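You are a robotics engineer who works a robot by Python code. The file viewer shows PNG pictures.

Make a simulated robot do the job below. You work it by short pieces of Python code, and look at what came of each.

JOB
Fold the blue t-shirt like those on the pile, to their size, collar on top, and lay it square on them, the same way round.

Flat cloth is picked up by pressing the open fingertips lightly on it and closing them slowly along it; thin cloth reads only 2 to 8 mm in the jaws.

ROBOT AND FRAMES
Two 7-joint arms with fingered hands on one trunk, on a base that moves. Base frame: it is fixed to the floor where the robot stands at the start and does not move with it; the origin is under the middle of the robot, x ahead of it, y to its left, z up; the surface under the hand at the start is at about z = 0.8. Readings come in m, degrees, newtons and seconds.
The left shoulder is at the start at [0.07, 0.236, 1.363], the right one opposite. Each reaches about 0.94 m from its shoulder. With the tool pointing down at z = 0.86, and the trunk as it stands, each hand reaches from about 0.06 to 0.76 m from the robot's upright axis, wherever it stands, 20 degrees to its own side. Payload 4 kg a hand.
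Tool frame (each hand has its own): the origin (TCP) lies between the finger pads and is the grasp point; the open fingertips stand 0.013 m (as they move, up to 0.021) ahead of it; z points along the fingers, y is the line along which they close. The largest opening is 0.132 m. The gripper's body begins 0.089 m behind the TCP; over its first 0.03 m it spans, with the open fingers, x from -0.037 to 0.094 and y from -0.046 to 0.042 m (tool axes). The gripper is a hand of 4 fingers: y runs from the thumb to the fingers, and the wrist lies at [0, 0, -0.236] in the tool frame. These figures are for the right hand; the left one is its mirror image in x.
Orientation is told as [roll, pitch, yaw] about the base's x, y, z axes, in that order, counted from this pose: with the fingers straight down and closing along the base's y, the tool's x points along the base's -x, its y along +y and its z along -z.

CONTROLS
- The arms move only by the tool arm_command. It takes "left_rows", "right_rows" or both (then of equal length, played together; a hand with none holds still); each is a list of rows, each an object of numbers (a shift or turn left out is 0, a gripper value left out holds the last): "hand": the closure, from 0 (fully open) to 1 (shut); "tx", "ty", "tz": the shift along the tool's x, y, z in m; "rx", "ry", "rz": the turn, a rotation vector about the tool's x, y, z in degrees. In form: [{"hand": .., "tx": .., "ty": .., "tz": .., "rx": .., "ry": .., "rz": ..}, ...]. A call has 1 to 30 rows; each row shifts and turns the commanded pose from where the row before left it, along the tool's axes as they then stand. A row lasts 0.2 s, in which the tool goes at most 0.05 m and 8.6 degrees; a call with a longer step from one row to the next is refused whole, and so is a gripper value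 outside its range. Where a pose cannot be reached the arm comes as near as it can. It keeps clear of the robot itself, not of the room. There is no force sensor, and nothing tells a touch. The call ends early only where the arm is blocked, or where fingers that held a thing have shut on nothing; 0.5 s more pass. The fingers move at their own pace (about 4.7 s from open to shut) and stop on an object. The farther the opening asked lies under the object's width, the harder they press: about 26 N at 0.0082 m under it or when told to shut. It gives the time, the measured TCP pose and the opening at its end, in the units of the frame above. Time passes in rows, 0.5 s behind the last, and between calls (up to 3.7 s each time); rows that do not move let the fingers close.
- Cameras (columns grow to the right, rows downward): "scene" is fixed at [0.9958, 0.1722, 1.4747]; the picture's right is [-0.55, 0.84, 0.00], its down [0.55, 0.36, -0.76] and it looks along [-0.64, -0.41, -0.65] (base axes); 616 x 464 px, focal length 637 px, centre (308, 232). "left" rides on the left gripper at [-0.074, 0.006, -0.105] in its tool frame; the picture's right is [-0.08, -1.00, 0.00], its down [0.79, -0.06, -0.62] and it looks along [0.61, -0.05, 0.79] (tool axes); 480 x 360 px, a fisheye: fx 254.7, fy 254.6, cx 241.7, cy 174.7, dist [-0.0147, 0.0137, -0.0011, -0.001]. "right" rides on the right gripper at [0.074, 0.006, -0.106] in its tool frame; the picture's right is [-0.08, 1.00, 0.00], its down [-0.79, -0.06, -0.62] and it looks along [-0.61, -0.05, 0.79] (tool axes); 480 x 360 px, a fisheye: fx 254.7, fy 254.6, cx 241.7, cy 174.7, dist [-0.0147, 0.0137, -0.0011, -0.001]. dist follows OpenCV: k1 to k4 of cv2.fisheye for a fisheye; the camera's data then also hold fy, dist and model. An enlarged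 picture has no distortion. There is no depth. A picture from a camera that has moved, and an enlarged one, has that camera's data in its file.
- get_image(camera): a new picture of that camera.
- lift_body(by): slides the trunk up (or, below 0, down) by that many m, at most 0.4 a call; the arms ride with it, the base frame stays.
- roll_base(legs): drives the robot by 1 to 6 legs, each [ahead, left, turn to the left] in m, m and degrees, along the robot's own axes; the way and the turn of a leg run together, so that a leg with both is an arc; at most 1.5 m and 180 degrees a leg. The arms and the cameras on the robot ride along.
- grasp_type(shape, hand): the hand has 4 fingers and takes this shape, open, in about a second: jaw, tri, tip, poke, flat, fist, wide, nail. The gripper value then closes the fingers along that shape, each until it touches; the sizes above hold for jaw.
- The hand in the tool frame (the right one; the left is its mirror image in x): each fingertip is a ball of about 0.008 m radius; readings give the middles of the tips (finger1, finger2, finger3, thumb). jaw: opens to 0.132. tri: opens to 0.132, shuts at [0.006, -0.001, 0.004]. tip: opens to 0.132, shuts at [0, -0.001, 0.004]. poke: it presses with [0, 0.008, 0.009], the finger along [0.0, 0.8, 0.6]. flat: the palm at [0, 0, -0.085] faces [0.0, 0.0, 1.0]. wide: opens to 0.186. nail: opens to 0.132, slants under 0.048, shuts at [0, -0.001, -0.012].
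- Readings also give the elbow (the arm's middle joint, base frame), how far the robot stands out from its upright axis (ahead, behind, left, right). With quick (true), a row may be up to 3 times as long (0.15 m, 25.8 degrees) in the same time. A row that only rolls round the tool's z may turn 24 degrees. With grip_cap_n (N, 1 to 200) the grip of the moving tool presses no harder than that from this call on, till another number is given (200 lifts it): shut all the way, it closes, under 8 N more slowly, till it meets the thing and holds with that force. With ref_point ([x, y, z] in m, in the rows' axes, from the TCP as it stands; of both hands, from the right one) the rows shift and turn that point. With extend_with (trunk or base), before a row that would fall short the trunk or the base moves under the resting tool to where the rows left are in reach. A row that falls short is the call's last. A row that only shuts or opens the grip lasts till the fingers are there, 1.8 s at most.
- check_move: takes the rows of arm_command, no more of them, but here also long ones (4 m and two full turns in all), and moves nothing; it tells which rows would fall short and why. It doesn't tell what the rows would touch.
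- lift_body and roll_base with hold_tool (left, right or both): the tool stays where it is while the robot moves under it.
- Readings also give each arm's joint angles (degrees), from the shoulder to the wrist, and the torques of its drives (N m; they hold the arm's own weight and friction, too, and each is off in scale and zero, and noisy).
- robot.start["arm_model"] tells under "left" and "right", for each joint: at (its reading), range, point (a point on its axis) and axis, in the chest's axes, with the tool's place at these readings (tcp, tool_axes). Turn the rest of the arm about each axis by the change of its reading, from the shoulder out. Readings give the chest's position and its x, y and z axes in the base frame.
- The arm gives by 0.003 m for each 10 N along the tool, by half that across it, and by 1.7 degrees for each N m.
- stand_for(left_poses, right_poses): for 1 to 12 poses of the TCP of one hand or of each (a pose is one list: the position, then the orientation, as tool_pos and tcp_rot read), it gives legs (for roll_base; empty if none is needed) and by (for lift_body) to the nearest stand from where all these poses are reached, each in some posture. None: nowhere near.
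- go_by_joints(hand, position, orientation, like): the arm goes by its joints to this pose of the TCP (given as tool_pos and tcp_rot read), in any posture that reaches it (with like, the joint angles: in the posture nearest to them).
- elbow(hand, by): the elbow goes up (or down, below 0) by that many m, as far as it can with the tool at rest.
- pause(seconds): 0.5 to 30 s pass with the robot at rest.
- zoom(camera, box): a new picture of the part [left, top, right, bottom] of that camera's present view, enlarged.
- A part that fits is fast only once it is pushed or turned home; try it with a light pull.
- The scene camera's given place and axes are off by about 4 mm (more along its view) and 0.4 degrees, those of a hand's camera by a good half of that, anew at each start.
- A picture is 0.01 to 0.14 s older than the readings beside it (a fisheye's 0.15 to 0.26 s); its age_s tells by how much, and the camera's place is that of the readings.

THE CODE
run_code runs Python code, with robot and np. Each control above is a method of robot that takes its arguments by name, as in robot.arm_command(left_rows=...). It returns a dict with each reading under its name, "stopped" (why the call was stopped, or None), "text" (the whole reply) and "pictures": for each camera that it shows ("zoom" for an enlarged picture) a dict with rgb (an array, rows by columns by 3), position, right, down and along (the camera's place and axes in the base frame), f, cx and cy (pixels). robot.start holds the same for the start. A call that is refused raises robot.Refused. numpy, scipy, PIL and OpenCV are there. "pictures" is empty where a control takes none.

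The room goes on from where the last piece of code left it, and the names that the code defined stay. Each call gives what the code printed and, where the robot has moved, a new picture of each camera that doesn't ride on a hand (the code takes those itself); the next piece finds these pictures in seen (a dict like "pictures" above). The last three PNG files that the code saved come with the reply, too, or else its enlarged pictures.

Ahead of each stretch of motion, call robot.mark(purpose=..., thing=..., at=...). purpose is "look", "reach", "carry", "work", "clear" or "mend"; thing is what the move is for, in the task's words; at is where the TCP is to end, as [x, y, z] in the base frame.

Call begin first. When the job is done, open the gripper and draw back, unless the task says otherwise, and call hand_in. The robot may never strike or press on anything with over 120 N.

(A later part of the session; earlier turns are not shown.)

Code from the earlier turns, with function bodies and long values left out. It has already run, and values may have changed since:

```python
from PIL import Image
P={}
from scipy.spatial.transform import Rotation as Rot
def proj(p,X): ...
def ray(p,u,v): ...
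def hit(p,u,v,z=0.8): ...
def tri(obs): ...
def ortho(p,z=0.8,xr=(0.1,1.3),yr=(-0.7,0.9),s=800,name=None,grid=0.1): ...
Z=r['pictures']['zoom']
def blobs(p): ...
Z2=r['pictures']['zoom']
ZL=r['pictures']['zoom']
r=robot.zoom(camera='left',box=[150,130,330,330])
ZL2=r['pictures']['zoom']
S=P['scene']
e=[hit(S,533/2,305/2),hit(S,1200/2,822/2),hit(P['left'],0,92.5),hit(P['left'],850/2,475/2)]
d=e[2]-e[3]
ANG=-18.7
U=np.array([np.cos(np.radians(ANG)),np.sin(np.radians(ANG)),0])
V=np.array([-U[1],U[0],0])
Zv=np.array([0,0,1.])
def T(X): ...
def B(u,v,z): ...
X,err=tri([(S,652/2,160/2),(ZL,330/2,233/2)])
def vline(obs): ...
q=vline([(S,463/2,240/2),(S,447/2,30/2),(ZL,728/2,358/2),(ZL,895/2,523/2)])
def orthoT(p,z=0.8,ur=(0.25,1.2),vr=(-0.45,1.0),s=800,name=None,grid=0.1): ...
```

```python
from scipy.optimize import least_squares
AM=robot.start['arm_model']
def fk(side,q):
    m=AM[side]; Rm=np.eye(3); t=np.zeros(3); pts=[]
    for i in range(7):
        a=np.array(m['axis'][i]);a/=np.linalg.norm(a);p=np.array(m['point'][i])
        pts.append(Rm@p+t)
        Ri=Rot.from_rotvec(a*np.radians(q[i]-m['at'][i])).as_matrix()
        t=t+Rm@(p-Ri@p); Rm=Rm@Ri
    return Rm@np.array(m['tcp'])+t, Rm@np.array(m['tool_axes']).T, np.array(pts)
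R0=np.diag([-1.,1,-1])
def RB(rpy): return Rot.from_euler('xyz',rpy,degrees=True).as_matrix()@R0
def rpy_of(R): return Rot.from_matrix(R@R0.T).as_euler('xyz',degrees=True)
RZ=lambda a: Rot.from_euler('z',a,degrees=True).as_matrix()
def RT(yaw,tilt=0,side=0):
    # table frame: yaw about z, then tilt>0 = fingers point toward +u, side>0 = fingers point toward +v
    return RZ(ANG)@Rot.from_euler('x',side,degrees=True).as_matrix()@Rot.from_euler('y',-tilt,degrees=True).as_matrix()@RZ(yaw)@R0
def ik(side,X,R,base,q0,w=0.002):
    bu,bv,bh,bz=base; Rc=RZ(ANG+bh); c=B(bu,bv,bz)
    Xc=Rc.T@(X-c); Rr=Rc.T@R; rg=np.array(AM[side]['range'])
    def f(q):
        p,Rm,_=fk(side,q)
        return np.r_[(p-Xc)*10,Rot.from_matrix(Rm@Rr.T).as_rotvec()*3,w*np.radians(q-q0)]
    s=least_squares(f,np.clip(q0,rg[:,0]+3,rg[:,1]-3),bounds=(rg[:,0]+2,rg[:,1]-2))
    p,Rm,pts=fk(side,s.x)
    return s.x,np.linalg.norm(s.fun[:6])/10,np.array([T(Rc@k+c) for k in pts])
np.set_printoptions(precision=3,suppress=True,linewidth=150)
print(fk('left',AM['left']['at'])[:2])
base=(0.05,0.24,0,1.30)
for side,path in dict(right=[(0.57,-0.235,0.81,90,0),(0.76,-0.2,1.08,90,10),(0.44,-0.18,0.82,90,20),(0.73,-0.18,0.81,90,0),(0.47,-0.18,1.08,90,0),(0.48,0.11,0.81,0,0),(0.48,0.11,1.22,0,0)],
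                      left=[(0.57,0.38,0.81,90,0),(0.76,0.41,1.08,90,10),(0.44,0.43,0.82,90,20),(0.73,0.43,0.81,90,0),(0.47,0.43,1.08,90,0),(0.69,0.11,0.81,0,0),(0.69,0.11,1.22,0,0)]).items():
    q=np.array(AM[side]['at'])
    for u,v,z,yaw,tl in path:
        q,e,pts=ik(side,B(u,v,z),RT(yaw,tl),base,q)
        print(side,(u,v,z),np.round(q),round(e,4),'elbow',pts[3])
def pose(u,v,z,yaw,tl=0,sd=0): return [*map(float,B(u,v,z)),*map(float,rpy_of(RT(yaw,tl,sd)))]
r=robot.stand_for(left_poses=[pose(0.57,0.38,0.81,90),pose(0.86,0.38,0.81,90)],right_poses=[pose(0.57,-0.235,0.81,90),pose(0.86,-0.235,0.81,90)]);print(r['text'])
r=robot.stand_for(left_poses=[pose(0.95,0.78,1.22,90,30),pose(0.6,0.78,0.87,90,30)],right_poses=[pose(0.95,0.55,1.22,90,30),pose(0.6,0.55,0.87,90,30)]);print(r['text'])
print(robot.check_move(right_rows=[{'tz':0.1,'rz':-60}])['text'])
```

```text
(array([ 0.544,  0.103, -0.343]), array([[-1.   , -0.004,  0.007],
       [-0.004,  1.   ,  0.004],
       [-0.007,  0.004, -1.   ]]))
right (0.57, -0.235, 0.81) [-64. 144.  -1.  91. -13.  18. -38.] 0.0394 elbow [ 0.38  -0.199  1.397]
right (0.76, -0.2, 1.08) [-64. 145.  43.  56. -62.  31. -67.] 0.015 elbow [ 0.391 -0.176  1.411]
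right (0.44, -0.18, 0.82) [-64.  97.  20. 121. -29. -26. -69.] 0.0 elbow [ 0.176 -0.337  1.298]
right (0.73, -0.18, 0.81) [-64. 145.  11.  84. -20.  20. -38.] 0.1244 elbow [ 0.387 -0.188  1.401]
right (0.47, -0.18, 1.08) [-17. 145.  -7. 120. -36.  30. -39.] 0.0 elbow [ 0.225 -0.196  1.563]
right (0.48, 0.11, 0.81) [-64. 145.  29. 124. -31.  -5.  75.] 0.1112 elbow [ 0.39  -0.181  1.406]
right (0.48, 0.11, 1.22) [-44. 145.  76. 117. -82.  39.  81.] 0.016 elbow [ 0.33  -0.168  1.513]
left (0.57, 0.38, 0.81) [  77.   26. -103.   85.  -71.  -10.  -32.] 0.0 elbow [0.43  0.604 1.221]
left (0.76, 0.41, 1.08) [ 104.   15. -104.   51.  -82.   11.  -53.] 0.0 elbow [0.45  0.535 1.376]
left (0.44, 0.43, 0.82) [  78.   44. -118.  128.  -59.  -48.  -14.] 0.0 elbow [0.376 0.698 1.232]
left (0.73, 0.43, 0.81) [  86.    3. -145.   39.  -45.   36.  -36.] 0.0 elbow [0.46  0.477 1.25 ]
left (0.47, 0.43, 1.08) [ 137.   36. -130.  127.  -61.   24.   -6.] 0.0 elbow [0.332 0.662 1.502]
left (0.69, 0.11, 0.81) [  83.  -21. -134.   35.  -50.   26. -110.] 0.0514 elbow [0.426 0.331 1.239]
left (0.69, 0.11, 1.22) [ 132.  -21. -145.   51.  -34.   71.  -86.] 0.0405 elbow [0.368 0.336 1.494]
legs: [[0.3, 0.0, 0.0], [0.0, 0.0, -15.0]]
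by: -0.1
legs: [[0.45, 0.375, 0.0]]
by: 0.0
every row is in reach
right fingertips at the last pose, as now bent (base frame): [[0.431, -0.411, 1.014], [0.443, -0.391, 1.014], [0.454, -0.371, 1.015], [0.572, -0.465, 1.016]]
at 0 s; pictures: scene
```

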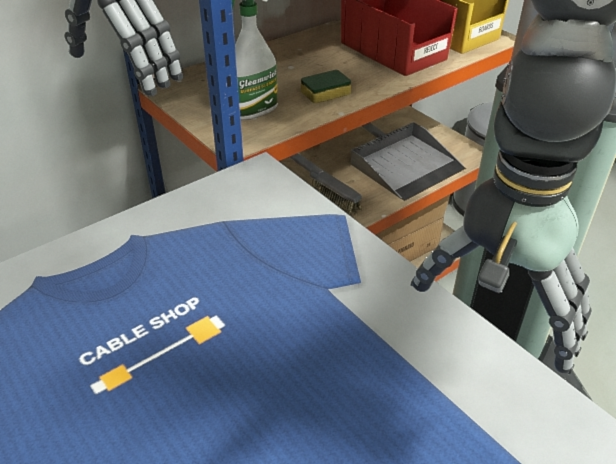

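```python
for a,b in [((806,400),(835,473)),((931,338),(717,587))]:
    X,err=tri([(S,a[0]/2,a[1]/2),(ZL2,b[0]/2,b[1]/2)]);print('dustpan',T(X),np.round(err,4))
def hitv(p,u,v,vv):
    w=T(ray(p,u,v));o=T(p['position']);return o+w*(vv-o[1])/w[1]
for vv in(-0.39,-0.42,-0.45):
    print(vv,'mid beam top',hitv(S,490/2,318/2,vv),hitv(S,1025/2,97/2,vv),'ZL',hitv(ZL,320/2,128/2,vv),'upper',hitv(ZL,530/2,597/2,vv),hitv(ZL,935/2,612/2,vv),'low',hitv(S,750/2,452/2,vv),hitv(ZL2,900/2,340/2,vv),hitv(ZL2,700/2,585/2,vv))
for base in [(0.05,0.24,0,1.30),(0.12,0.28,0,1.28),(0.12,0.33,-10,1.28),(0.15,0.25,0,1.25)]:
  print('base',base)
  for side,path in dict(right=[(0.57,-0.235,0.81,90,0),(0.76,-0.2,1.08,90,10),(0.46,-0.18,0.82,90,20),(0.75,-0.18,0.81,90,0),(0.49,-0.18,1.08,90,0),(0.50,0.11,0.81,0,0),(0.50,0.11,1.22,0,0)],
                      left=[(0.57,0.38,0.81,90,0),(0.76,0.41,1.08,90,10),(0.46,0.43,0.82,90,20),(0.75,0.43,0.81,90,0),(0.49,0.43,1.08,90,0),(0.71,0.11,0.81,0,0),(0.71,0.11,1.22,0,0)]).items():
    q=np.array(AM[side]['at']) if side=='left' else np.array([60,40,-90,90,-60,0,0.])
    for u,v,z,yaw,tl in path:
        q,e,pts=ik(side,B(u,v,z),RT(yaw,tl),base,q)
        print(side,(u,v,z),np.round(q),round(e,4),'elbow',pts[3])
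```

```text
dustpan [-0.268 -0.529  0.305] [0.001 0.001]
dustpan [-0.461 -0.463  0.37 ] [0.004 0.004]
-0.39 mid beam top [ 0.356 -0.39   0.787] [-0.45  -0.39   0.782] ZL [ 0.219 -0.39   0.738] upper [ 0.145 -0.39   1.138] [ 0.361 -0.39   1.136] low [-0.015 -0.39   0.426] [ 0.013 -0.39   0.375] [-0.402 -0.39   0.42 ]
-0.42 mid beam top [ 0.337 -0.42   0.763] [-0.496 -0.42   0.758] ZL [ 0.204 -0.42   0.721] upper [ 0.127 -0.42   1.138] [ 0.352 -0.42   1.137] low [-0.046 -0.42   0.39 ] [-0.011 -0.42   0.342] [-0.444 -0.42   0.39 ]
-0.45 mid beam top [ 0.319 -0.45   0.739] [-0.542 -0.45   0.734] ZL [ 0.189 -0.45   0.704] upper [ 0.109 -0.45   1.139] [ 0.344 -0.45   1.138] low [-0.077 -0.45   0.354] [-0.035 -0.45   0.31 ] [-0.486 -0.45   0.359]
base (0.05, 0.24, 0, 1.3)
right (0.57, -0.235, 0.81) [  78.   58. -106.   73.  -63.    1.  -74.] 0.0 elbow [ 0.32  -0.272  1.249]
right (0.76, -0.2, 1.08) [ 106.   30. -120.   34.  -78.   25.  -84.] 0.0 elbow [ 0.423 -0.142  1.372]
right (0.46, -0.18, 0.82) [  92.   83. -132.  118.  -34.  -26.  -69.] 0.0 elbow [ 0.179 -0.336  1.282]
right (0.75, -0.18, 0.81) [  77.   16. -145.   16.  -46.   47.  -63.] 0.0189 elbow [ 0.439 -0.073  1.2  ]
right (0.49, -0.18, 1.08) [ 143.   65. -141.  112.  -82.   18.  -51.] 0.0 elbow [ 0.232 -0.301  1.418]
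right (0.5, 0.11, 0.81) [  86.   27. -118.  102.  -61.  -10.   74.] 0.0 elbow [ 0.435 -0.126  1.264]
right (0.5, 0.11, 1.22) [ 137.   29. -109.  110.  -82.   40.   77.] 0.0 elbow [ 0.339 -0.137  1.526]
left (0.57, 0.38, 0.81) [  77.   26. -103.   85.  -71.  -10.  -32.] 0.0 elbow [0.43  0.604 1.221]
left (0.76, 0.41, 1.08) [ 104.   15. -104.   51.  -82.   11.  -53.] 0.0 elbow [0.45  0.535 1.376]
left (0.46, 0.43, 0.82) [  79.   44. -118.  125.  -58.  -45.  -17.] 0.0 elbow [0.377 0.698 1.235]
left (0.75, 0.43, 0.81) [  78.   -3. -145.   19.  -52.   43.  -46.] 0.0044 elbow [0.449 0.441 1.206]
left (0.49, 0.43, 1.08) [ 131.   37. -125.  123.  -66.   23.   -9.] 0.0 elbow [0.346 0.666 1.481]
left (0.71, 0.11, 0.81) [  83.  -21. -139.   34.  -45.   30. -107.] 0.0611 elbow [0.427 0.333 1.242]
left (0.71, 0.11, 1.22) [ 130.  -21. -145.   47.  -37.   70.  -89.] 0.0498 elbow [0.376 0.336 1.484]
base (0.12, 0.28, 0, 1.28)
right (0.57, -0.235, 0.81) [ 72.  72. -96.  86. -67.  -4. -77.] 0.0 elbow [ 0.315 -0.275  1.237]
right (0.76, -0.2, 1.08) [ 113.   49. -114.   61.  -82.   14.  -79.] 0.0 elbow [ 0.421 -0.195  1.368]
right (0.46, -0.18, 0.82) [  98.  103. -133.  124.  -39.  -25.  -82.] 0.0 elbow [ 0.13  -0.297  1.252]
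right (0.75, -0.18, 0.81) [  88.   33. -137.   45.  -51.   30.  -67.] 0.0 elbow [ 0.487 -0.124  1.249]
right (0.49, -0.18, 1.08) [ 147.   68. -145.  116.  -82.   17.  -51.] 0.0692 elbow [ 0.286 -0.269  1.391]
right (0.5, 0.11, 0.81) [  92.   34. -126.  119.  -58.  -15.   80.] 0.0 elbow [ 0.486 -0.13   1.272]
right (0.5, 0.11, 1.22) [ 146.   39. -108.  124.  -82.   46.   81.] 0.0 elbow [ 0.354 -0.149  1.516]
left (0.57, 0.38, 0.81) [  79.   26. -104.  101.  -73.  -13.  -16.] 0.0 elbow [0.503 0.64  1.209]
left (0.76, 0.41, 1.08) [ 109.   21. -104.   77.  -82.   11.  -34.] 0.0 elbow [0.504 0.61  1.386]
left (0.46, 0.43, 0.82) [  81.   29. -122.  135.  -74.  -50.   16.] 0.0 elbow [0.496 0.661 1.217]
left (0.75, 0.43, 0.81) [  88.   12. -124.   58.  -59.   15.  -39.] 0.0 elbow [0.529 0.562 1.251]
left (0.49, 0.43, 1.08) [ 124.   39. -104.  135.  -77.   24.    6.] 0.0 elbow [0.431 0.71  1.435]
left (0.71, 0.11, 0.81) [  55.  -21.  -36.   29.  -63.  -68. -170.] 0.0385 elbow [0.461 0.375 1.122]
left (0.71, 0.11, 1.22) [  99.  -21.   36.    4.  -76. -112. -170.] 0.1177 elbow [0.507 0.41  1.359]
base (0.12, 0.33, -10, 1.28)
right (0.57, -0.235, 0.81) [  82.   55. -109.   69.  -65.    5.  -84.] 0.0 elbow [ 0.314 -0.214  1.242]
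right (0.76, -0.2, 1.08) [ 109.   24. -133.   33.  -74.   38.  -88.] 0.0 elbow [ 0.433 -0.086  1.368]
right (0.46, -0.18, 0.82) [ 104.   87. -139.  114.  -37.  -17.  -82.] 0.0 elbow [ 0.128 -0.26   1.268]
right (0.75, -0.18, 0.81) [  79.   14. -145.   17.  -49.   47.  -72.] 0.0168 elbow [ 0.458 -0.035  1.193]
right (0.49, -0.18, 1.08) [ 146.   63. -145.  107.  -82.   21.  -66.] 0.0 elbow [ 0.207 -0.227  1.414]
right (0.5, 0.11, 0.81) [  91.   31. -123.  113.  -59.  -11.   69.] 0.0 elbow [ 0.423 -0.119  1.269]
right (0.5, 0.11, 1.22) [ 143.   34. -109.  117.  -82.   44.   69.] 0.0 elbow [ 0.302 -0.111  1.519]
left (0.57, 0.38, 0.81) [  78.   31. -105.  106.  -73.  -15.   -6.] 0.0 elbow [0.553 0.647 1.211]
left (0.76, 0.41, 1.08) [ 112.   29. -106.   87.  -82.   11.  -24.] 0.0 elbow [0.542 0.643 1.393]
left (0.46, 0.43, 0.82) [  82.   21. -126.  137.  -82.  -49.   42.] 0.0 elbow [0.566 0.592 1.218]
left (0.75, 0.43, 0.81) [  91.   22. -125.   71.  -57.   12.  -28.] 0.0 elbow [0.57  0.599 1.267]
left (0.49, 0.43, 1.08) [ 127.   41. -107.  140.  -74.   25.   18.] 0.0 elbow [0.486 0.715 1.445]
left (0.71, 0.11, 0.81) [  84.  -21. -132.   36.  -55.   27. -101.] 0.0301 elbow [0.507 0.354 1.23 ]
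left (0.71, 0.11, 1.22) [ 135.  -21. -145.   52.  -36.   74.  -77.] 0.0267 elbow [0.439 0.371 1.488]
base (0.15, 0.25, 0, 1.25)
right (0.57, -0.235, 0.81) [ 70.  77. -90.  98. -72.  -7. -70.] 0.0 elbow [ 0.316 -0.316  1.216]
right (0.76, -0.2, 1.08) [ 122.   51. -120.   75.  -82.   17.  -69.] 0.0 elbow [ 0.423 -0.239  1.366]
right (0.46, -0.18, 0.82) [ 105.  112. -134.  134.  -50.  -29.  -80.] 0.0 elbow [ 0.113 -0.314  1.2  ]
right (0.75, -0.18, 0.81) [  91.   42. -123.   62.  -62.   15.  -67.] 0.0 elbow [ 0.489 -0.199  1.242]
right (0.49, -0.18, 1.08) [ 155.   63. -145.  129.  -82.   23.  -36.] 0.0785 elbow [ 0.311 -0.284  1.4  ]
right (0.5, 0.11, 0.81) [  97.   28. -128.  127.  -58.  -14.   92.] 0.0 elbow [ 0.532 -0.127  1.274]
right (0.5, 0.11, 1.22) [ 149.   36. -102.  125.  -82.   52.   87.] 0.0 elbow [ 0.375 -0.162  1.504]
left (0.57, 0.38, 0.81) [  83.   32. -106.  112.  -74.  -12.  -11.] 0.0 elbow [0.523 0.645 1.206]
left (0.76, 0.41, 1.08) [ 116.   27. -106.   87.  -82.   15.  -31.] 0.0 elbow [0.51  0.617 1.383]
left (0.46, 0.43, 0.82) [  80.   34. -120.  142.  -82.  -51.   21.] 0.0116 elbow [0.511 0.659 1.184]
left (0.75, 0.43, 0.81) [  88.   23. -113.   71.  -67.    6.  -40.] 0.0 elbow [0.545 0.596 1.229]
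left (0.49, 0.43, 1.08) [126.  46. -98. 141. -82.  30.   6.] 0.0 elbow [0.431 0.714 1.402]
left (0.71, 0.11, 0.81) [  80.  -21. -103.   35.  -75.    2. -123.] 0.0118 elbow [0.522 0.334 1.188]
left (0.71, 0.11, 1.22) [ 145.  -21. -145.   61.  -15.   76.  -65.] 0.0182 elbow [0.419 0.346 1.495]
at 0 s; pictures: none, as the robot has not moved
```

```python
def links(side,q,base):
    bu,bv,bh,bz=base; Rc=RZ(ANG+bh); c=B(bu,bv,bz)
    p,Rm,pts=fk(side,q)
    return np.array([T(Rc@k+c) for k in list(pts)+[p]])
def family(side,X,R,base,n=40):
    rg=np.array(AM[side]['range']);rng=np.random.default_rng(0);out=[]
    for i in range(n):
        q0=np.array([rng.uniform(0,140),rng.uniform(0,90),rng.uniform(-140,20),90,rng.uniform(-70,20),rng.uniform(-90,30),0])
        q,e,pts=ik(side,X,R,base,q0)
        if e<0.002: out.append((q,pts[3],np.min(np.minimum(q-rg[:,0],rg[:,1]-q))))
    out.sort(key=lambda o:o[1][2]); return out
base=(0.17,0.30,-5,1.363)
F=family('right',B(0.57,-0.235,0.93),RT(90),base)
q0=np.array(AM['right']['at'])
for q,el,m in F[::3]:
    L=np.array([links('right',q0+(q-q0)*t,base) for t in np.linspace(0,1,21)])
    print(np.round(q),el,round(m),'minv elbow',L[:,3,1].min().round(3),'wrist',L[L[:,5,1].argmin(),5],'tcp',L[L[:,7,1].argmin(),7],'minz',L[:,7,2].min().round(3))
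```

```text
[ 78.  -7.  97.  90.  82. -12.   2.] [0.554 0.042 1.288] 2 minv elbow -0.287 wrist [ 0.266 -0.451  1.372] tcp [ 0.084 -0.598  1.406] minz 0.93
[ 47.  72. -57.  90. -82. -12. -82.] [ 0.295 -0.27   1.288] 2 minv elbow -0.288 wrist [ 0.477 -0.347  1.28 ] tcp [ 0.512 -0.364  1.065] minz 0.93
[ 48.  72. -58.  90. -82. -12. -81.] [ 0.295 -0.27   1.289] 2 minv elbow -0.288 wrist [ 0.475 -0.348  1.279] tcp [ 0.511 -0.364  1.064] minz 0.93
[ 63.  74. -77.  91. -77.  -8. -79.] [ 0.3   -0.273  1.313] 7 minv elbow -0.288 wrist [ 0.46  -0.357  1.289] tcp [ 0.5   -0.368  1.076] minz 0.93
[ 70.  74. -87.  92. -74.  -6. -78.] [ 0.303 -0.274  1.324] 10 minv elbow -0.288 wrist [ 0.45  -0.361  1.283] tcp [ 0.491 -0.369  1.071] minz 0.928
[ 75.  74. -93.  92. -73.  -5. -78.] [ 0.305 -0.274  1.331] 11 minv elbow -0.288 wrist [ 0.444 -0.363  1.278] tcp [ 0.496 -0.369  1.089] minz 0.927
[ 91.  -4. 113.  93.  67.  -1.  -5.] [0.561 0.024 1.356] 17 minv elbow -0.287 wrist [ 0.192 -0.449  1.36 ] tcp [ 0.031 -0.558  1.244] minz 0.929
[ 105.   70. -134.   94.  -61.    3.  -72.] [ 0.324 -0.269  1.38 ] 13 minv elbow -0.287 wrist [ 0.422 -0.371  1.285] tcp [ 0.477 -0.362  1.081] minz 0.906
[ 113.   67. -145.   95.  -56.    6.  -70.] [ 0.334 -0.264  1.399] 2 minv elbow -0.287 wrist [ 0.415 -0.37   1.267] tcp [ 0.487 -0.355  1.094] minz 0.896
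[-57. 122.  14.  97. -41.  11. -62.] [ 0.365 -0.243  1.443] 9 minv elbow -0.243 wrist [ 0.57  -0.235  1.166] tcp [ 0.57  -0.235  0.93 ] minz 0.93
[-55. 129.   4.  98. -32.  14. -57.] [ 0.387 -0.224  1.465] 11 minv elbow -0.224 wrist [ 0.57  -0.235  1.166] tcp [ 0.57  -0.235  0.93 ] minz 0.93
[-56. 144. -12. 100.  -9.  18. -45.] [ 0.44  -0.17   1.495] 3 minv elbow -0.175 wrist [ 0.57  -0.235  1.166] tcp [ 0.57  -0.235  0.93 ] minz 0.93
at 0 s; pictures: none, as the robot has not moved
```

```python
def shelf_clear(L):
    pts=np.concatenate([np.linspace(L[i],L[i+1],6) for i in range(1,7)])
    du=np.maximum(pts[:,0]-0.42,0);dv=np.maximum(pts[:,1]+0.39,0)
    return np.hypot(du,dv).min()
for base in [(0.17,0.30,-5,1.363),(0.2,0.35,-10,1.363),(0.2,0.35,0,1.363),(0.22,0.3,0,1.363),(0.2,0.4,-15,1.363)]:
  for tg,yaw in [((0.57,-0.235,0.93),90),((0.62,-0.1,1.05),90),((0.65,0.0,1.1),90)]:
    q,e,pts=ik('right',B(*tg),RT(yaw),base,np.array([85,50,-100,90,-65,0,-60.]))
    Ls=[links('right',q0+(q-q0)*t,base) for t in np.linspace(0,1,21)]
    L=np.array(Ls)
    print(base,tg,np.round(q),round(e,3),'clear',round(min(shelf_clear(l) for l in Ls),3),'end',round(shelf_clear(Ls[-1]),3),'tcp minv',L[L[:,7,1].argmin(),7])
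```

```text
(0.17, 0.3, -5, 1.363) (0.57, -0.235, 0.93) [  84.   74. -105.   93.  -70.   -2.  -76.] 0.0 clear 0.028 end 0.116 tcp minv [ 0.485 -0.369  1.081]
(0.17, 0.3, -5, 1.363) (0.62, -0.1, 1.05) [ 104.   61. -109.  106.  -82.    5.  -51.] 0.0 clear 0.073 end 0.146 tcp minv [ 0.511 -0.309  1.112]
(0.17, 0.3, -5, 1.363) (0.65, 0.0, 1.1) [ 110.   46. -109.  107.  -82.   12.  -36.] 0.0 clear 0.091 end 0.2 tcp minv [ 0.533 -0.284  1.117]
(0.2, 0.35, -10, 1.363) (0.57, -0.235, 0.93) [  85.   71. -106.   86.  -69.   -0.  -84.] 0.0 clear 0.04 end 0.158 tcp minv [ 0.457 -0.354  1.078]
(0.2, 0.35, -10, 1.363) (0.62, -0.1, 1.05) [ 104.   61. -109.  103.  -82.    5.  -58.] 0.0 clear 0.085 end 0.18 tcp minv [ 0.488 -0.292  1.113]
(0.2, 0.35, -10, 1.363) (0.65, 0.0, 1.1) [ 110.   48. -110.  107.  -82.   12.  -43.] 0.0 clear 0.102 end 0.223 tcp minv [ 0.509 -0.265  1.118]
(0.2, 0.35, 0, 1.363) (0.57, -0.235, 0.93) [  82.   87. -104.   93.  -68.   -1.  -85.] 0.0 clear 0.106 end 0.157 tcp minv [ 0.537 -0.325  1.077]
(0.2, 0.35, 0, 1.363) (0.62, -0.1, 1.05) [ 120.   77. -125.  111.  -82.    4.  -57.] 0.0 clear 0.151 end 0.174 tcp minv [ 0.572 -0.253  1.136]
(0.2, 0.35, 0, 1.363) (0.65, 0.0, 1.1) [ 121.   62. -120.  116.  -82.   11.  -40.] 0.0 clear 0.157 end 0.211 tcp minv [ 0.598 -0.21   1.134]
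(0.22, 0.3, 0, 1.363) (0.57, -0.235, 0.93) [  81.   90. -104.  104.  -68.   -5.  -77.] 0.0 clear 0.089 end 0.109 tcp minv [ 0.562 -0.349  1.092]
(0.22, 0.3, 0, 1.363) (0.62, -0.1, 1.05) [ 117.   75. -122.  121.  -82.    3.  -47.] 0.0 clear 0.107 end 0.126 tcp minv [ 0.589 -0.28   1.127]
(0.22, 0.3, 0, 1.363) (0.65, 0.0, 1.1) [ 117.   59. -115.  123.  -82.   11.  -29.] 0.0 clear 0.108 end 0.179 tcp minv [ 0.618 -0.241  1.127]
(0.2, 0.4, -15, 1.363) (0.57, -0.235, 0.93) [  87.   61. -110.   72.  -68.    6.  -93.] 0.0 clear 0.052 end 0.19 tcp minv [ 0.409 -0.336  1.087]
(0.2, 0.4, -15, 1.363) (0.62, -0.1, 1.05) [ 101.   55. -107.   92.  -82.    6.  -69.] 0.0 clear 0.099 end 0.231 tcp minv [ 0.435 -0.279  1.109]
(0.2, 0.4, -15, 1.363) (0.65, 0.0, 1.1) [ 109.   44. -110.   98.  -82.   13.  -53.] 0.0 clear 0.115 end 0.268 tcp minv [ 0.456 -0.251  1.116]
at 0 s; pictures: none, as the robot has not moved
```

```python
def margin(side,X,R,base):
    rg=np.array(AM[side]['range']);best=(-1,None,None)
    for j3 in (-135,-120,-105,-85,-60,-30,0):
        q,e,pts=ik(side,X,R,base,np.array([90+(-j3-100)*0.6,40,j3,90,-60,0,-30.]))
        m=np.min(np.minimum(q-rg[:,0],rg[:,1]-q)) if e<0.002 else -e*1000
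        if best[1] is None or m>best[0]: best=(m,q,pts[3])
    return best
for base in [(0.17,0.34,0,1.363),(0.17,0.34,0,1.30),(0.2,0.33,0,1.363)]:
  print('base',base)
  for side,vv in (('right',-0.235),('left',0.38)):
    for u,z,tl in [(0.57,0.81,0),(0.79,1.08,15),(0.53,0.82,20),(0.82,0.81,0),(0.56,1.08,0),(0.56,1.08,20)]:
        m,q,el=margin(side,B(u,vv,z),RT(90,tl),base);print(side,(u,z,tl),round(m),np.round(q),el)
```

```text
base (0.17, 0.34, 0, 1.363)
right (0.57, 0.81, 0) 34 [  66.   73. -107.   77.  -50.    2.  -84.] [ 0.352 -0.217  1.304]
right (0.79, 1.08, 15) 18 [ 108.   59. -120.   62.  -66.   14.  -85.] [ 0.43  -0.179  1.412]
right (0.53, 0.82, 20) 48 [ 36.  90. -90.  96. -17.  -6. -88.] [ 0.253 -0.242  1.34 ]
right (0.82, 0.81, 0) -41 [  67.   28. -145.   11.  -32.   48.  -65.] [ 0.517 -0.041  1.22 ]
right (0.56, 1.08, 0) 14 [-10. 111.  -7. 101. -70.  17. -76.] [ 0.286 -0.221  1.476]
right (0.56, 1.08, 20) 29 [ 45. 111. -58. 114. -55.   5. -78.] [ 0.178 -0.229  1.444]
left (0.57, 0.81, 0) 26 [  77.   12. -120.   95.  -58.  -15.   -7.] [0.569 0.62  1.272]
left (0.79, 1.08, 15) 21 [ 110.   10. -118.   85.  -63.    7.  -14.] [0.565 0.609 1.47 ]
left (0.53, 0.82, 20) 18 [  77.    5. -129.  111.  -62.  -45.   16.] [0.57  0.582 1.267]
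left (0.82, 0.81, 0) -9 [  71.  -16. -145.   18.  -49.   36.  -33.] [0.539 0.465 1.235]
left (0.56, 1.08, 0) 19 [ 115.   16. -112.  122.  -65.   13.   14.] [0.549 0.646 1.499]
left (0.56, 1.08, 20) 9 [ 119.    9. -113.  135.  -69.   -8.   33.] [0.545 0.602 1.521]
base (0.17, 0.34, 0, 1.3)
right (0.57, 0.81, 0) 27 [  86.   78. -120.   85.  -56.    2.  -82.] [ 0.334 -0.228  1.279]
right (0.79, 1.08, 15) 13 [ 122.   56. -134.   62.  -67.   22.  -83.] [ 0.428 -0.169  1.396]
right (0.53, 0.82, 20) 40 [  62.   98. -104.  104.  -28.   -6.  -89.] [ 0.213 -0.242  1.304]
right (0.82, 0.81, 0) -25 [  60.   32.   -0.   10.  -40.  -66. -170.] [ 0.507 -0.078  1.184]
right (0.56, 1.08, 0) 11 [ -5. 117.  -7. 101. -73.  24. -76.] [ 0.278 -0.206  1.452]
right (0.56, 1.08, 20) 24 [ 40. 115. -45. 115. -60.  12. -76.] [ 0.17  -0.219  1.411]
left (0.57, 0.81, 0) 24 [  89.   11. -123.  105.  -58.   -9.    1.] [0.581 0.617 1.277]
left (0.79, 1.08, 15) 17 [ 116.   10. -116.   85.  -67.   13.  -15.] [0.551 0.611 1.443]
left (0.53, 0.82, 20) 16 [  87.    3. -127.  120.  -68.  -39.   28.] [0.582 0.569 1.263]
left (0.82, 0.81, 0) 11 [  81.  -12. -135.   28.  -58.   31.  -37.] [0.562 0.483 1.225]
left (0.56, 1.08, 0) 16 [ 122.   18. -107.  122.  -68.   23.   14.] [0.526 0.656 1.476]
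left (0.56, 1.08, 20) 8 [ 122.   14. -102.  136.  -75.    2.   31.] [0.529 0.631 1.479]
base (0.2, 0.33, 0, 1.363)
right (0.57, 0.81, 0) 35 [  65.   77. -106.   84.  -49.   -1.  -83.] [ 0.358 -0.236  1.31 ]
right (0.79, 1.08, 15) 17 [ 117.   64. -130.   74.  -64.   13.  -79.] [ 0.428 -0.206  1.425]
right (0.53, 0.82, 20) 43 [ 35.  93. -93. 101. -13.  -8. -88.] [ 0.271 -0.253  1.353]
right (0.82, 0.81, 0) -19 [  67.   28. -145.   12.  -34.   49.  -66.] [ 0.546 -0.051  1.219]
right (0.56, 1.08, 0) 2 [ 15. 101. -20. 105. -82.   9. -77.] [ 0.278 -0.247  1.427]
right (0.56, 1.08, 20) 24 [ 48. 116. -63. 120. -52.   5. -78.] [ 0.182 -0.229  1.458]
left (0.57, 0.81, 0) 25 [  77.   14. -121.  101.  -59.  -19.   -4.] [0.596 0.622 1.269]
left (0.79, 1.08, 15) 20 [ 112.   13. -118.   94.  -64.    5.  -10.] [0.59  0.619 1.477]
left (0.53, 0.82, 20) 17 [  75.    4. -130.  115.  -66.  -48.   23.] [0.597 0.569 1.256]
left (0.82, 0.81, 0) 16 [ 60.  -6. -52.  18. -65. -44. -87.] [0.571 0.506 1.208]
left (0.56, 1.08, 0) 16 [ 116.   17. -111.  128.  -64.   12.   19.] [0.574 0.642 1.506]
left (0.56, 1.08, 20) 3 [ 115.    9. -108.  141.  -75.   -9.   39.] [0.583 0.593 1.504]
at 0 s; pictures: none, as the robot has not moved
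```

```python
ST=dict(robot.start)
def upd(r):
    global ST
    ST=r; return r
def tool(side): return np.array(ST[side+'_tool_pos']),RB(ST[side+'_tcp_rot'])
def show(r=None):
    r=r or ST
    x,y,h=r['robot x, y, heading']
    print('t',r['time'],'stopped',r['stopped'],'base',T([x,y,0])[:2],round(h-ANG,1),'chest z',r['chest position'][2])
    for s in('left','right'):
        print(' ',s,T(r[s+'_tool_pos']),'rot',np.round(rpy_of(RZ(-ANG)@RB(r[s+'_tcp_rot'])),1),'gap',r[s+'_finger_gap'],'elbow',T(r[s+'_elbow']),'q',r[s+'_joint angles'])
def leg_to(u,v,h):
    x,y,h0=ST['robot x, y, heading']; dh=ANG+h-h0
    d=RZ(-(h0+dh/2))@(B(u,v,0)-[x,y,0]); k=np.sinc(np.radians(dh)/2/np.pi)
    return [float(d[0]/k),float(d[1]/k),float(dh)]
def snap(*cams,scale=2):
    out={}
    for c in cams:
        p=robot.get_image(camera=c)['pictures'][c];out[c]=p
        im=Image.fromarray(p['rgb']);im.resize((im.width*scale,im.height*scale),Image.LANCZOS).save(f'{c}.png')
    return out
robot.mark(purpose='reach',thing='blue t-shirt',at=[*map(float,B(0.71,-0.10,1.118))])
lg=leg_to(0.20,0.33,0);print(lg)
upd(robot.roll_base(legs=[lg]));show();print(ST['text'])
P1=snap('left','right')
```

```text
[0.25355880331222386, 0.2981819138013128, -18.599999999999998]
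t 3.0 stopped None base [0.199 0.338] 0.4 chest z 1.3628
  left [0.748 0.444 1.015] rot [0.4 0.1 0.9] gap 0.1317 elbow [0.596 0.674 1.403] q [98.6, 21.2, -108.8, 90.7, -74.5, 7.6, -110.6]
  right [ 0.711 -0.087  1.119] rot [ 0.2 -0.1  0.9] gap 0.132 elbow [ 0.443 -0.119  1.572] q [-32.4, 139.4, 9.0, 103.9, -46.6, 31.0, 45.3]
time: 3.0
left_tool_pos: [0.8506, 0.1805, 1.0154]
left_tcp_rot: [0.4, 0.1, -17.8]
left_finger_gap: 0.1317
left_shape: jaw
left_fingertips: [[-0.0232, 0.0742, 0.0043], [-0.0004, 0.0742, 0.0051], [0.0233, 0.0746, 0.004], [0.0004, -0.0754, 0.0032]]
left_joint angles: [98.6, 21.2, -108.8, 90.7, -74.5, 7.6, -110.6]
left_joint torques: [22.14, 1.23, 7.46, 0.71, -0.14, -0.19, 0.01]
left_elbow: [0.7809, 0.447, 1.4028]
right_tool_pos: [0.6457, -0.3102, 1.1185]
right_tcp_rot: [0.2, -0.1, -17.8]
right_finger_gap: 0.132
right_shape: jaw
right_fingertips: [[0.0227, 0.0736, 0.0052], [0.0002, 0.0738, 0.0046], [-0.0238, 0.074, 0.0046], [0.0003, -0.0746, 0.0036]]
right_joint angles: [-32.4, 139.4, 9.0, 103.9, -46.6, 31.0, 45.3]
right_joint torques: [15.18, 9.24, 5.65, -4.28, 0.16, -0.17, -0.04]
right_elbow: [0.3811, -0.255, 1.5718]
trunk travel left (down, up): [-0.842, 0.098]
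robot x, y, heading: [0.2973, 0.2563, -18.3]
stands out: [0.65, 0.29, 0.41, 0.54]
chest position: [0.3001, 0.2517, 1.3628]
chest axes: [[0.9512, -0.3087, -0.004], [0.3087, 0.9512, 0.0006], [0.0037, -0.0018, 1.0]]
at 3 s; pictures: scene, left.png, right.png
```

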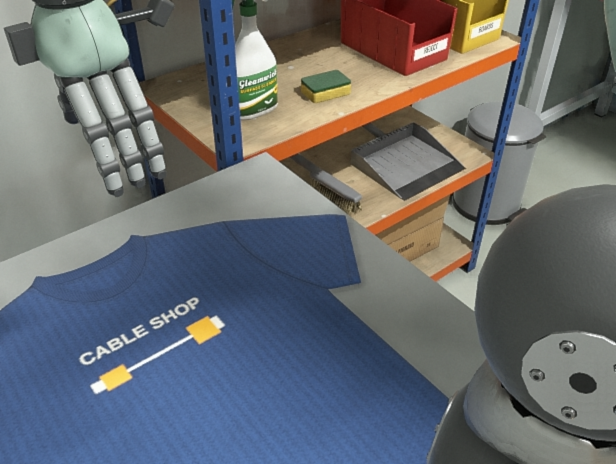

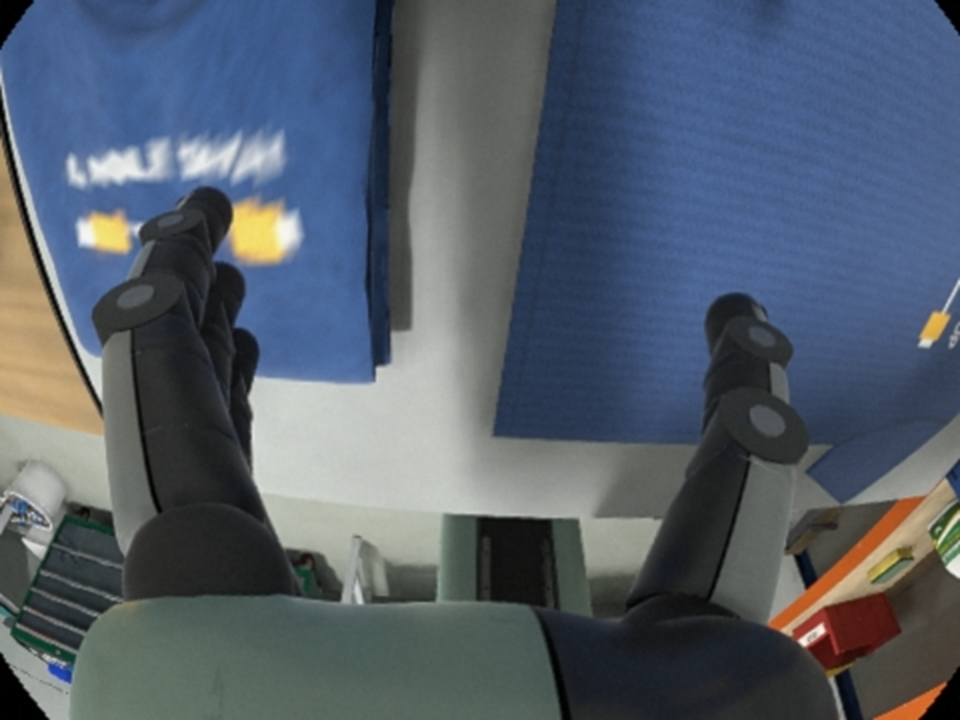

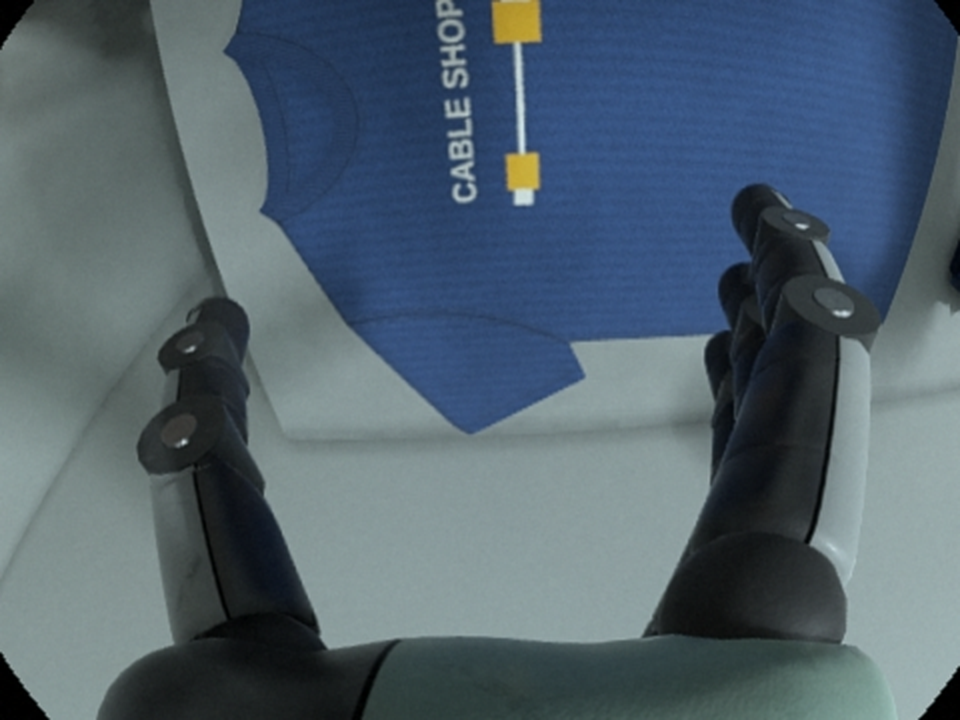

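```python
def zoom(cam,box,name=None,size=960):
    p=robot.zoom(camera=cam,box=box)['pictures']['zoom']
    if name: 
        im=Image.fromarray(p['rgb']);im.resize((size,int(size*im.height/im.width)),Image.LANCZOS).save(name)
    return p
print(blobs(Z2),blobs(P1['left']),blobs(P1['right']))
X,e=tri([(Z2,800/2,388/2),(P1['left'],255/2,232/2)]);print('pile big sq',T(X),e)
X,e=tri([(P1['right'],522/2,171/2),(P['right'],312.26,152.09),(S,115.31,377.07)]);print('small sq',T(X),e)
X,e=tri([(P1['right'],522/2,171/2),(P['right'],312.26,152.09)]);print('small sq RR',T(X),e)
X,e=tri([(P1['left'],492/2,435/2),(P['left'],276/2,96/2)]);print('hem LL',T(X),e)
X,e=tri([(P1['right'],224/2,51/2),(P['right'],412/2,101/2)]);print('colN RR',T(X),e)
X,e=tri([(P1['right'],260/2,211/2),(P['right'],381/2,261/2)]);print('colF RR',T(X),e)
ZP=zoom('left',[0,0,210,40],'z1.png')
orthoT(P1['left'],z=0.85,ur=(0.45,1.0),vr=(0.3,0.95),s=1500,name='o1.png',grid=0.05)
orthoT(ZP,z=0.85,ur=(0.45,1.0),vr=(0.3,0.95),s=1500,name='o2.png',grid=0.05)
```

```text
[((np.float64(401.5), np.float64(190.41)), np.int32(326)), ((np.float64(438.89), np.float64(410.04)), np.int32(2140))] [((np.float64(127.5), np.float64(116.1)), np.int32(577)), ((np.float64(54.7), np.float64(116.1)), np.int32(253)), ((np.float64(16.74), np.float64(182.56)), np.int32(1935)), ((np.float64(467.08), np.float64(162.77)), np.int32(109)), ((np.float64(425.09), np.float64(284.82)), np.int32(185)), ((np.float64(440.88), np.float64(282.13)), np.int32(94)), ((np.float64(456.18), np.float64(353.14)), np.int32(200))] [((np.float64(257.86), np.float64(10.06)), np.int32(446)), ((np.float64(261.06), np.float64(85.23)), np.int32(244))]
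pile big sq [0.688 0.581 0.858] [0.0046154689375383605, 0.004615468937538411]
small sq [ 0.775 -0.057  0.808] [0.000413613354511366, 0.0005480370733293375, 0.00013482101131529007]
small sq RR [ 0.775 -0.057  0.808] [0.0004807604300950213, 0.00048076043009510124]
hem LL [0.462 0.411 0.792] [0.0005473626219807129, 0.0005473626219806649]
colN RR [ 0.634 -0.299  0.804] [0.0007782579669062167, 0.0007782579669061644]
colF RR [ 0.789 -0.299  0.805] [0.0005556417302994782, 0.00055564173029936]
at 3 s; pictures: z1.png, o1.png, o2.png
```

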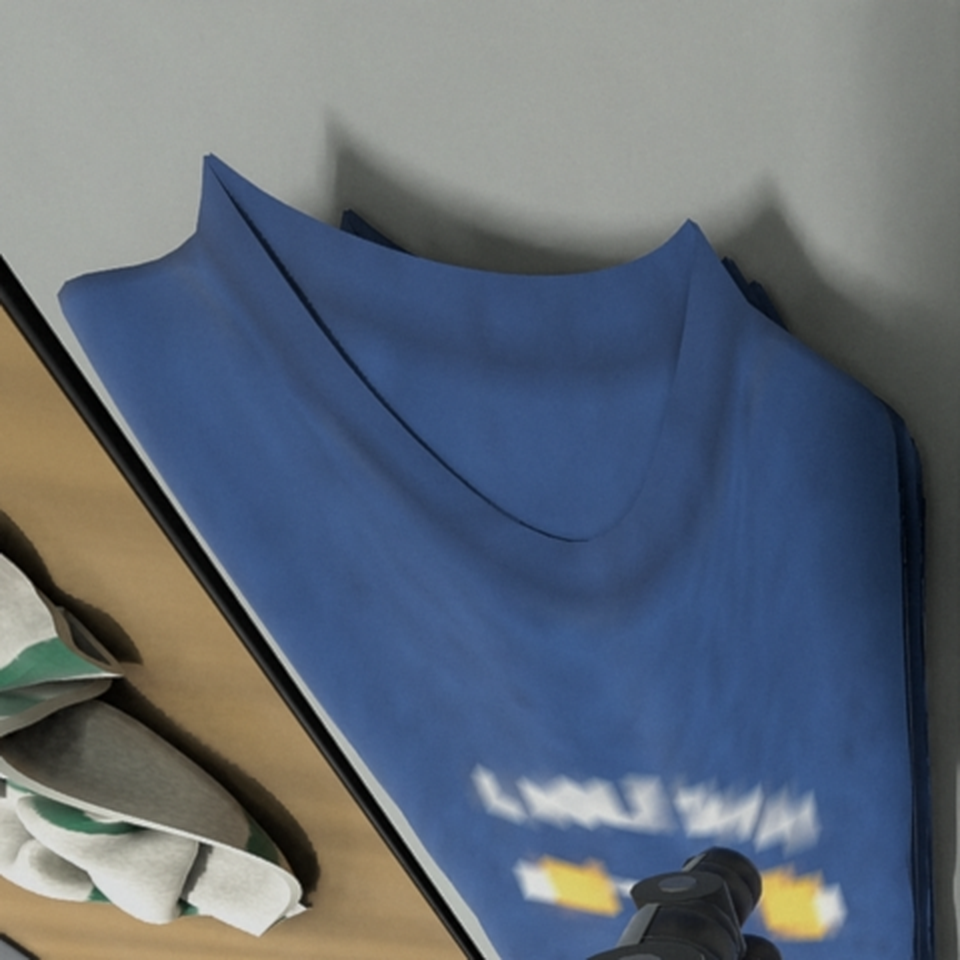

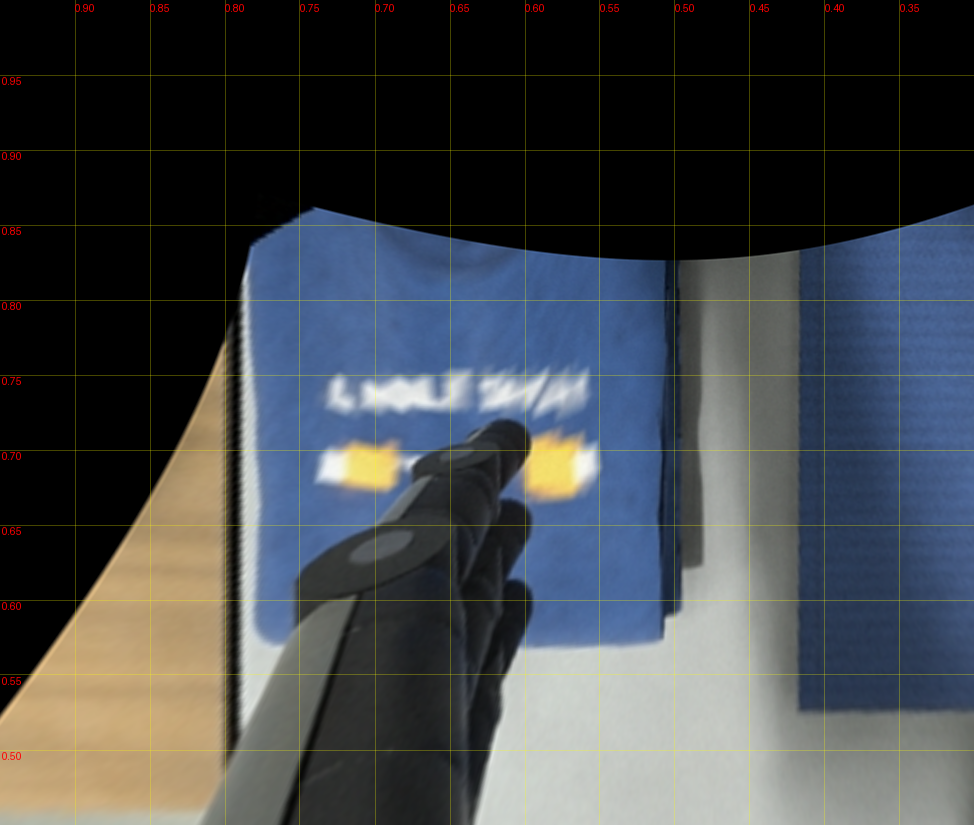

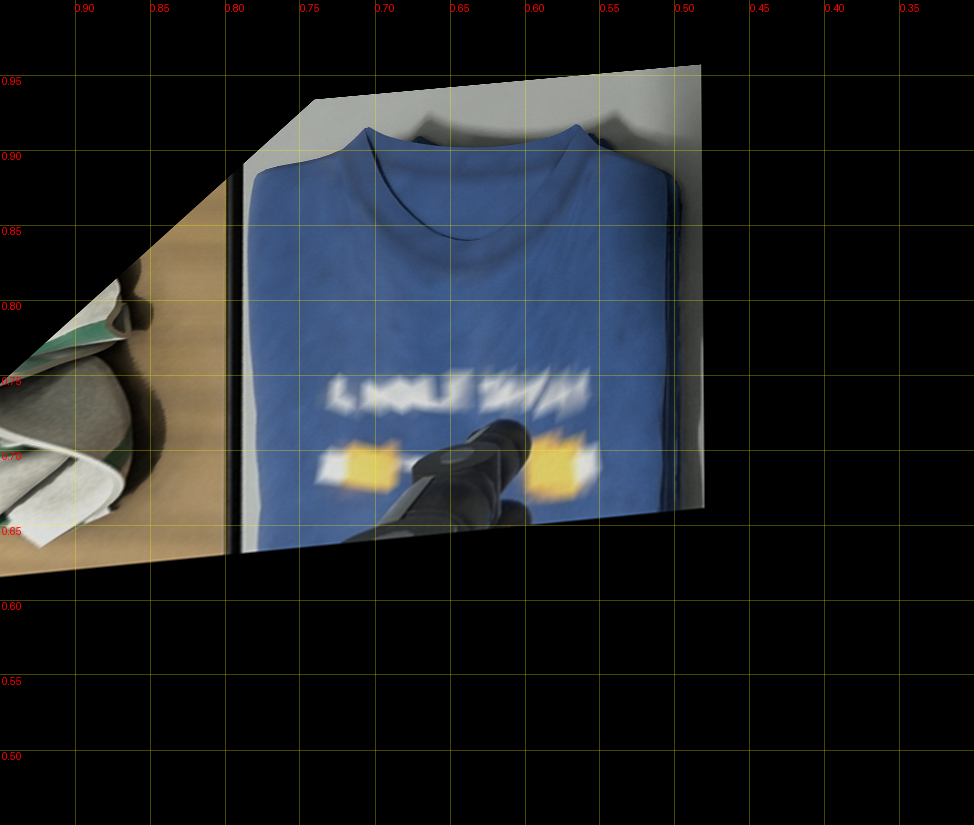

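```python
base=(0.199,0.338,0.4,1.363)
tg=B(0.585,-0.215,0.96)
q,e,pts=ik('right',tg,RT(90),base,np.array([85,80,-105,90,-65,0,-80.]));print(q,e,pts[3])
Ls=[links('right',q0+(q-q0)*t,base) for t in np.linspace(0,1,21)];print(min(shelf_clear(l) for l in Ls))
robot.mark(purpose='reach',thing='blue t-shirt, near shoulder',at=[*map(float,tg)])
upd(robot.go_by_joints(hand='right',position=[*map(float,tg)],orientation=[*map(float,rpy_of(RT(90)))],like=[*map(float,q)]));show()
P2=snap('right')
```

```text
[  87.03    86.978 -103.676   97.69   -73.721   -2.257  -79.206] 5.419535077777546e-08 [ 0.316 -0.241  1.355]
0.11326433813085036
t 8.5 stopped None base [0.199 0.338] 0.4 chest z 1.3647
  left [0.748 0.443 1.016] rot [0.4 0.1 0.9] gap 0.1317 elbow [0.596 0.674 1.404] q [98.4, 21.2, -109.0, 90.4, -74.3, 7.5, -110.9]
  right [ 0.585 -0.215  0.96 ] rot [ 0.3 -0.1 89.9] gap 0.132 elbow [ 0.313 -0.246  1.353] q [63.1, 88.6, -78.8, 99.9, -74.8, -3.3, -78.4]
at 8 s; pictures: scene, right.png
```

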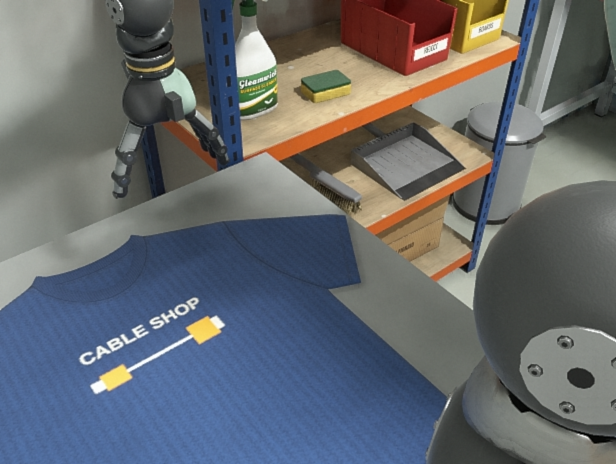

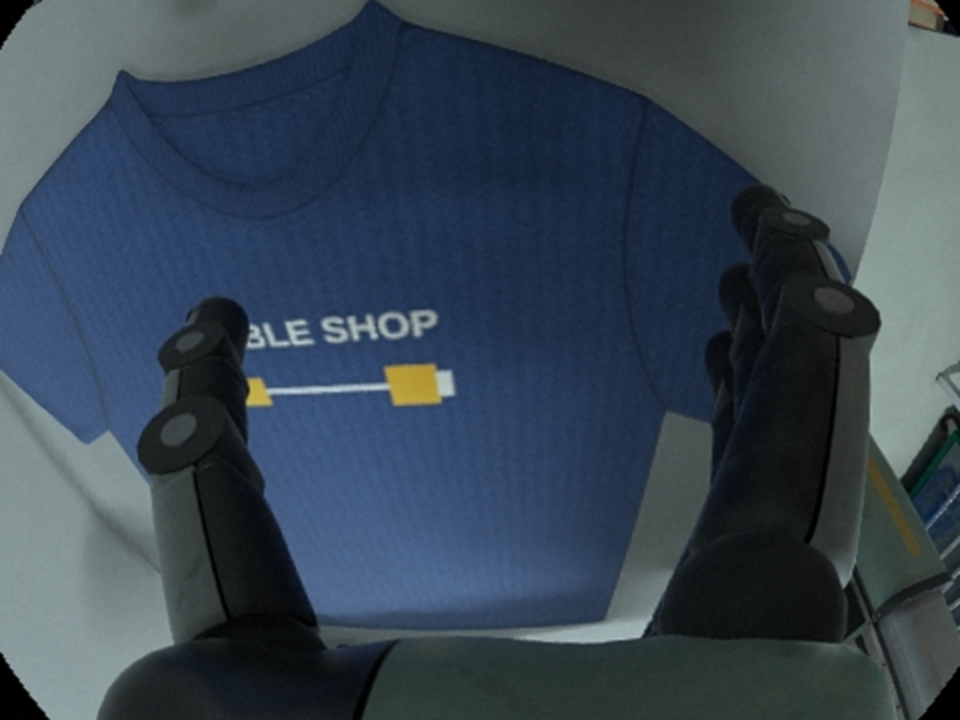

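```python
from scipy.spatial.transform import Slerp
CMD={}
HAND={'left':0.,'right':0.}
def sync(*sides):
    for s in sides or ('left','right'): CMD[s]=tool(s)
def rows_from(side,poses):
    p,R=CMD[side];rows=[]
    for X,Rn,h in poses:
        t=R.T@(X-p);r=Rot.from_matrix(R.T@Rn).as_rotvec(degrees=True)
        d=dict(tx=t[0],ty=t[1],tz=t[2],rx=r[0],ry=r[1],rz=r[2])
        if h is not None: d['hand']=h
        rows.append({k:round(float(v),5) for k,v in d.items()});p,R=X,Rn
    return rows
def seg(a,b,n,h0=None,h1=None,ease=True):
    sl=Slerp([0,1],Rot.from_matrix([a[1],b[1]]));out=[]
    for i in range(1,n+1):
        t=i/n; s=(0.5*t+0.5*(3*t*t-2*t**3)) if ease else t
        out.append((a[0]+(b[0]-a[0])*s,sl(s).as_matrix(),None if h1 is None else (h1 if h0 is None else h0+(h1-h0)*t)))
    return out
def play(L=None,R=None,check=False,**kw):
    a={}
    if L: a['left_rows']=rows_from('left',L)
    if R: a['right_rows']=rows_from('right',R)
    if check:
        print(robot.check_move(**a)['text']);return
    r=upd(robot.arm_command(**a,**kw))
    for s,Q in(('left',L),('right',R)):
        if Q:
            CMD[s]=(Q[-1][0],Q[-1][1])
            for k in Q:
                if k[2] is not None: HAND[s]=k[2]
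    show()
    if r['stopped']: print(r['text'])
    return r
sync()
gL=(B(0.570,0.381,0.85),RT(90));gR=(B(0.570,-0.232,0.85),RT(90))
L=seg(CMD['left'],gL,14,None,0.6);R=seg(CMD['right'],gR,14,None,0.6)
play(L,R,check=True)
robot.mark(purpose='reach',thing='blue t-shirt, near fold line at shoulder and hem',at=[*map(float,gR[0])])
play(L,R)
print(ST['left_fingertips'],ST['right_fingertips'])
P3=snap('left','right')
```

```text
every row is in reach
left fingertips at the last pose, as now bent (base frame): [[0.599, 0.225, 0.845], [0.591, 0.203, 0.845], [0.584, 0.181, 0.845], [0.733, 0.155, 0.847]]
right fingertips at the last pose, as now bent (base frame): [[0.389, -0.402, 0.845], [0.396, -0.38, 0.845], [0.403, -0.358, 0.845], [0.537, -0.427, 0.847]]
t 12.4 stopped None base [0.199 0.338] 0.4 chest z 1.3652
  left [0.569 0.383 0.851] rot [ 0.   0.  89.8] gap 0.0528 elbow [0.592 0.647 1.269] q [75.5, 16.5, -111.9, 106.5, -68.5, -20.7, -2.2]
  right [ 0.57  -0.232  0.85 ] rot [-0.   0.3 89.9] gap 0.0521 elbow [ 0.333 -0.24   1.324] q [52.1, 83.4, -85.8, 90.2, -56.4, -4.6, -83.8]
[[-0.0235, 0.0337, 0.0039], [0.0003, 0.0341, 0.0046], [0.0237, 0.0333, 0.0048], [0.0002, -0.0363, 0.004]] [[0.0219, 0.034, 0.0058], [0.0, 0.0346, 0.0064], [-0.0233, 0.0342, 0.0058], [-0.0002, -0.036, 0.0033]]
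at 12 s; pictures: scene, left.png, right.png
```

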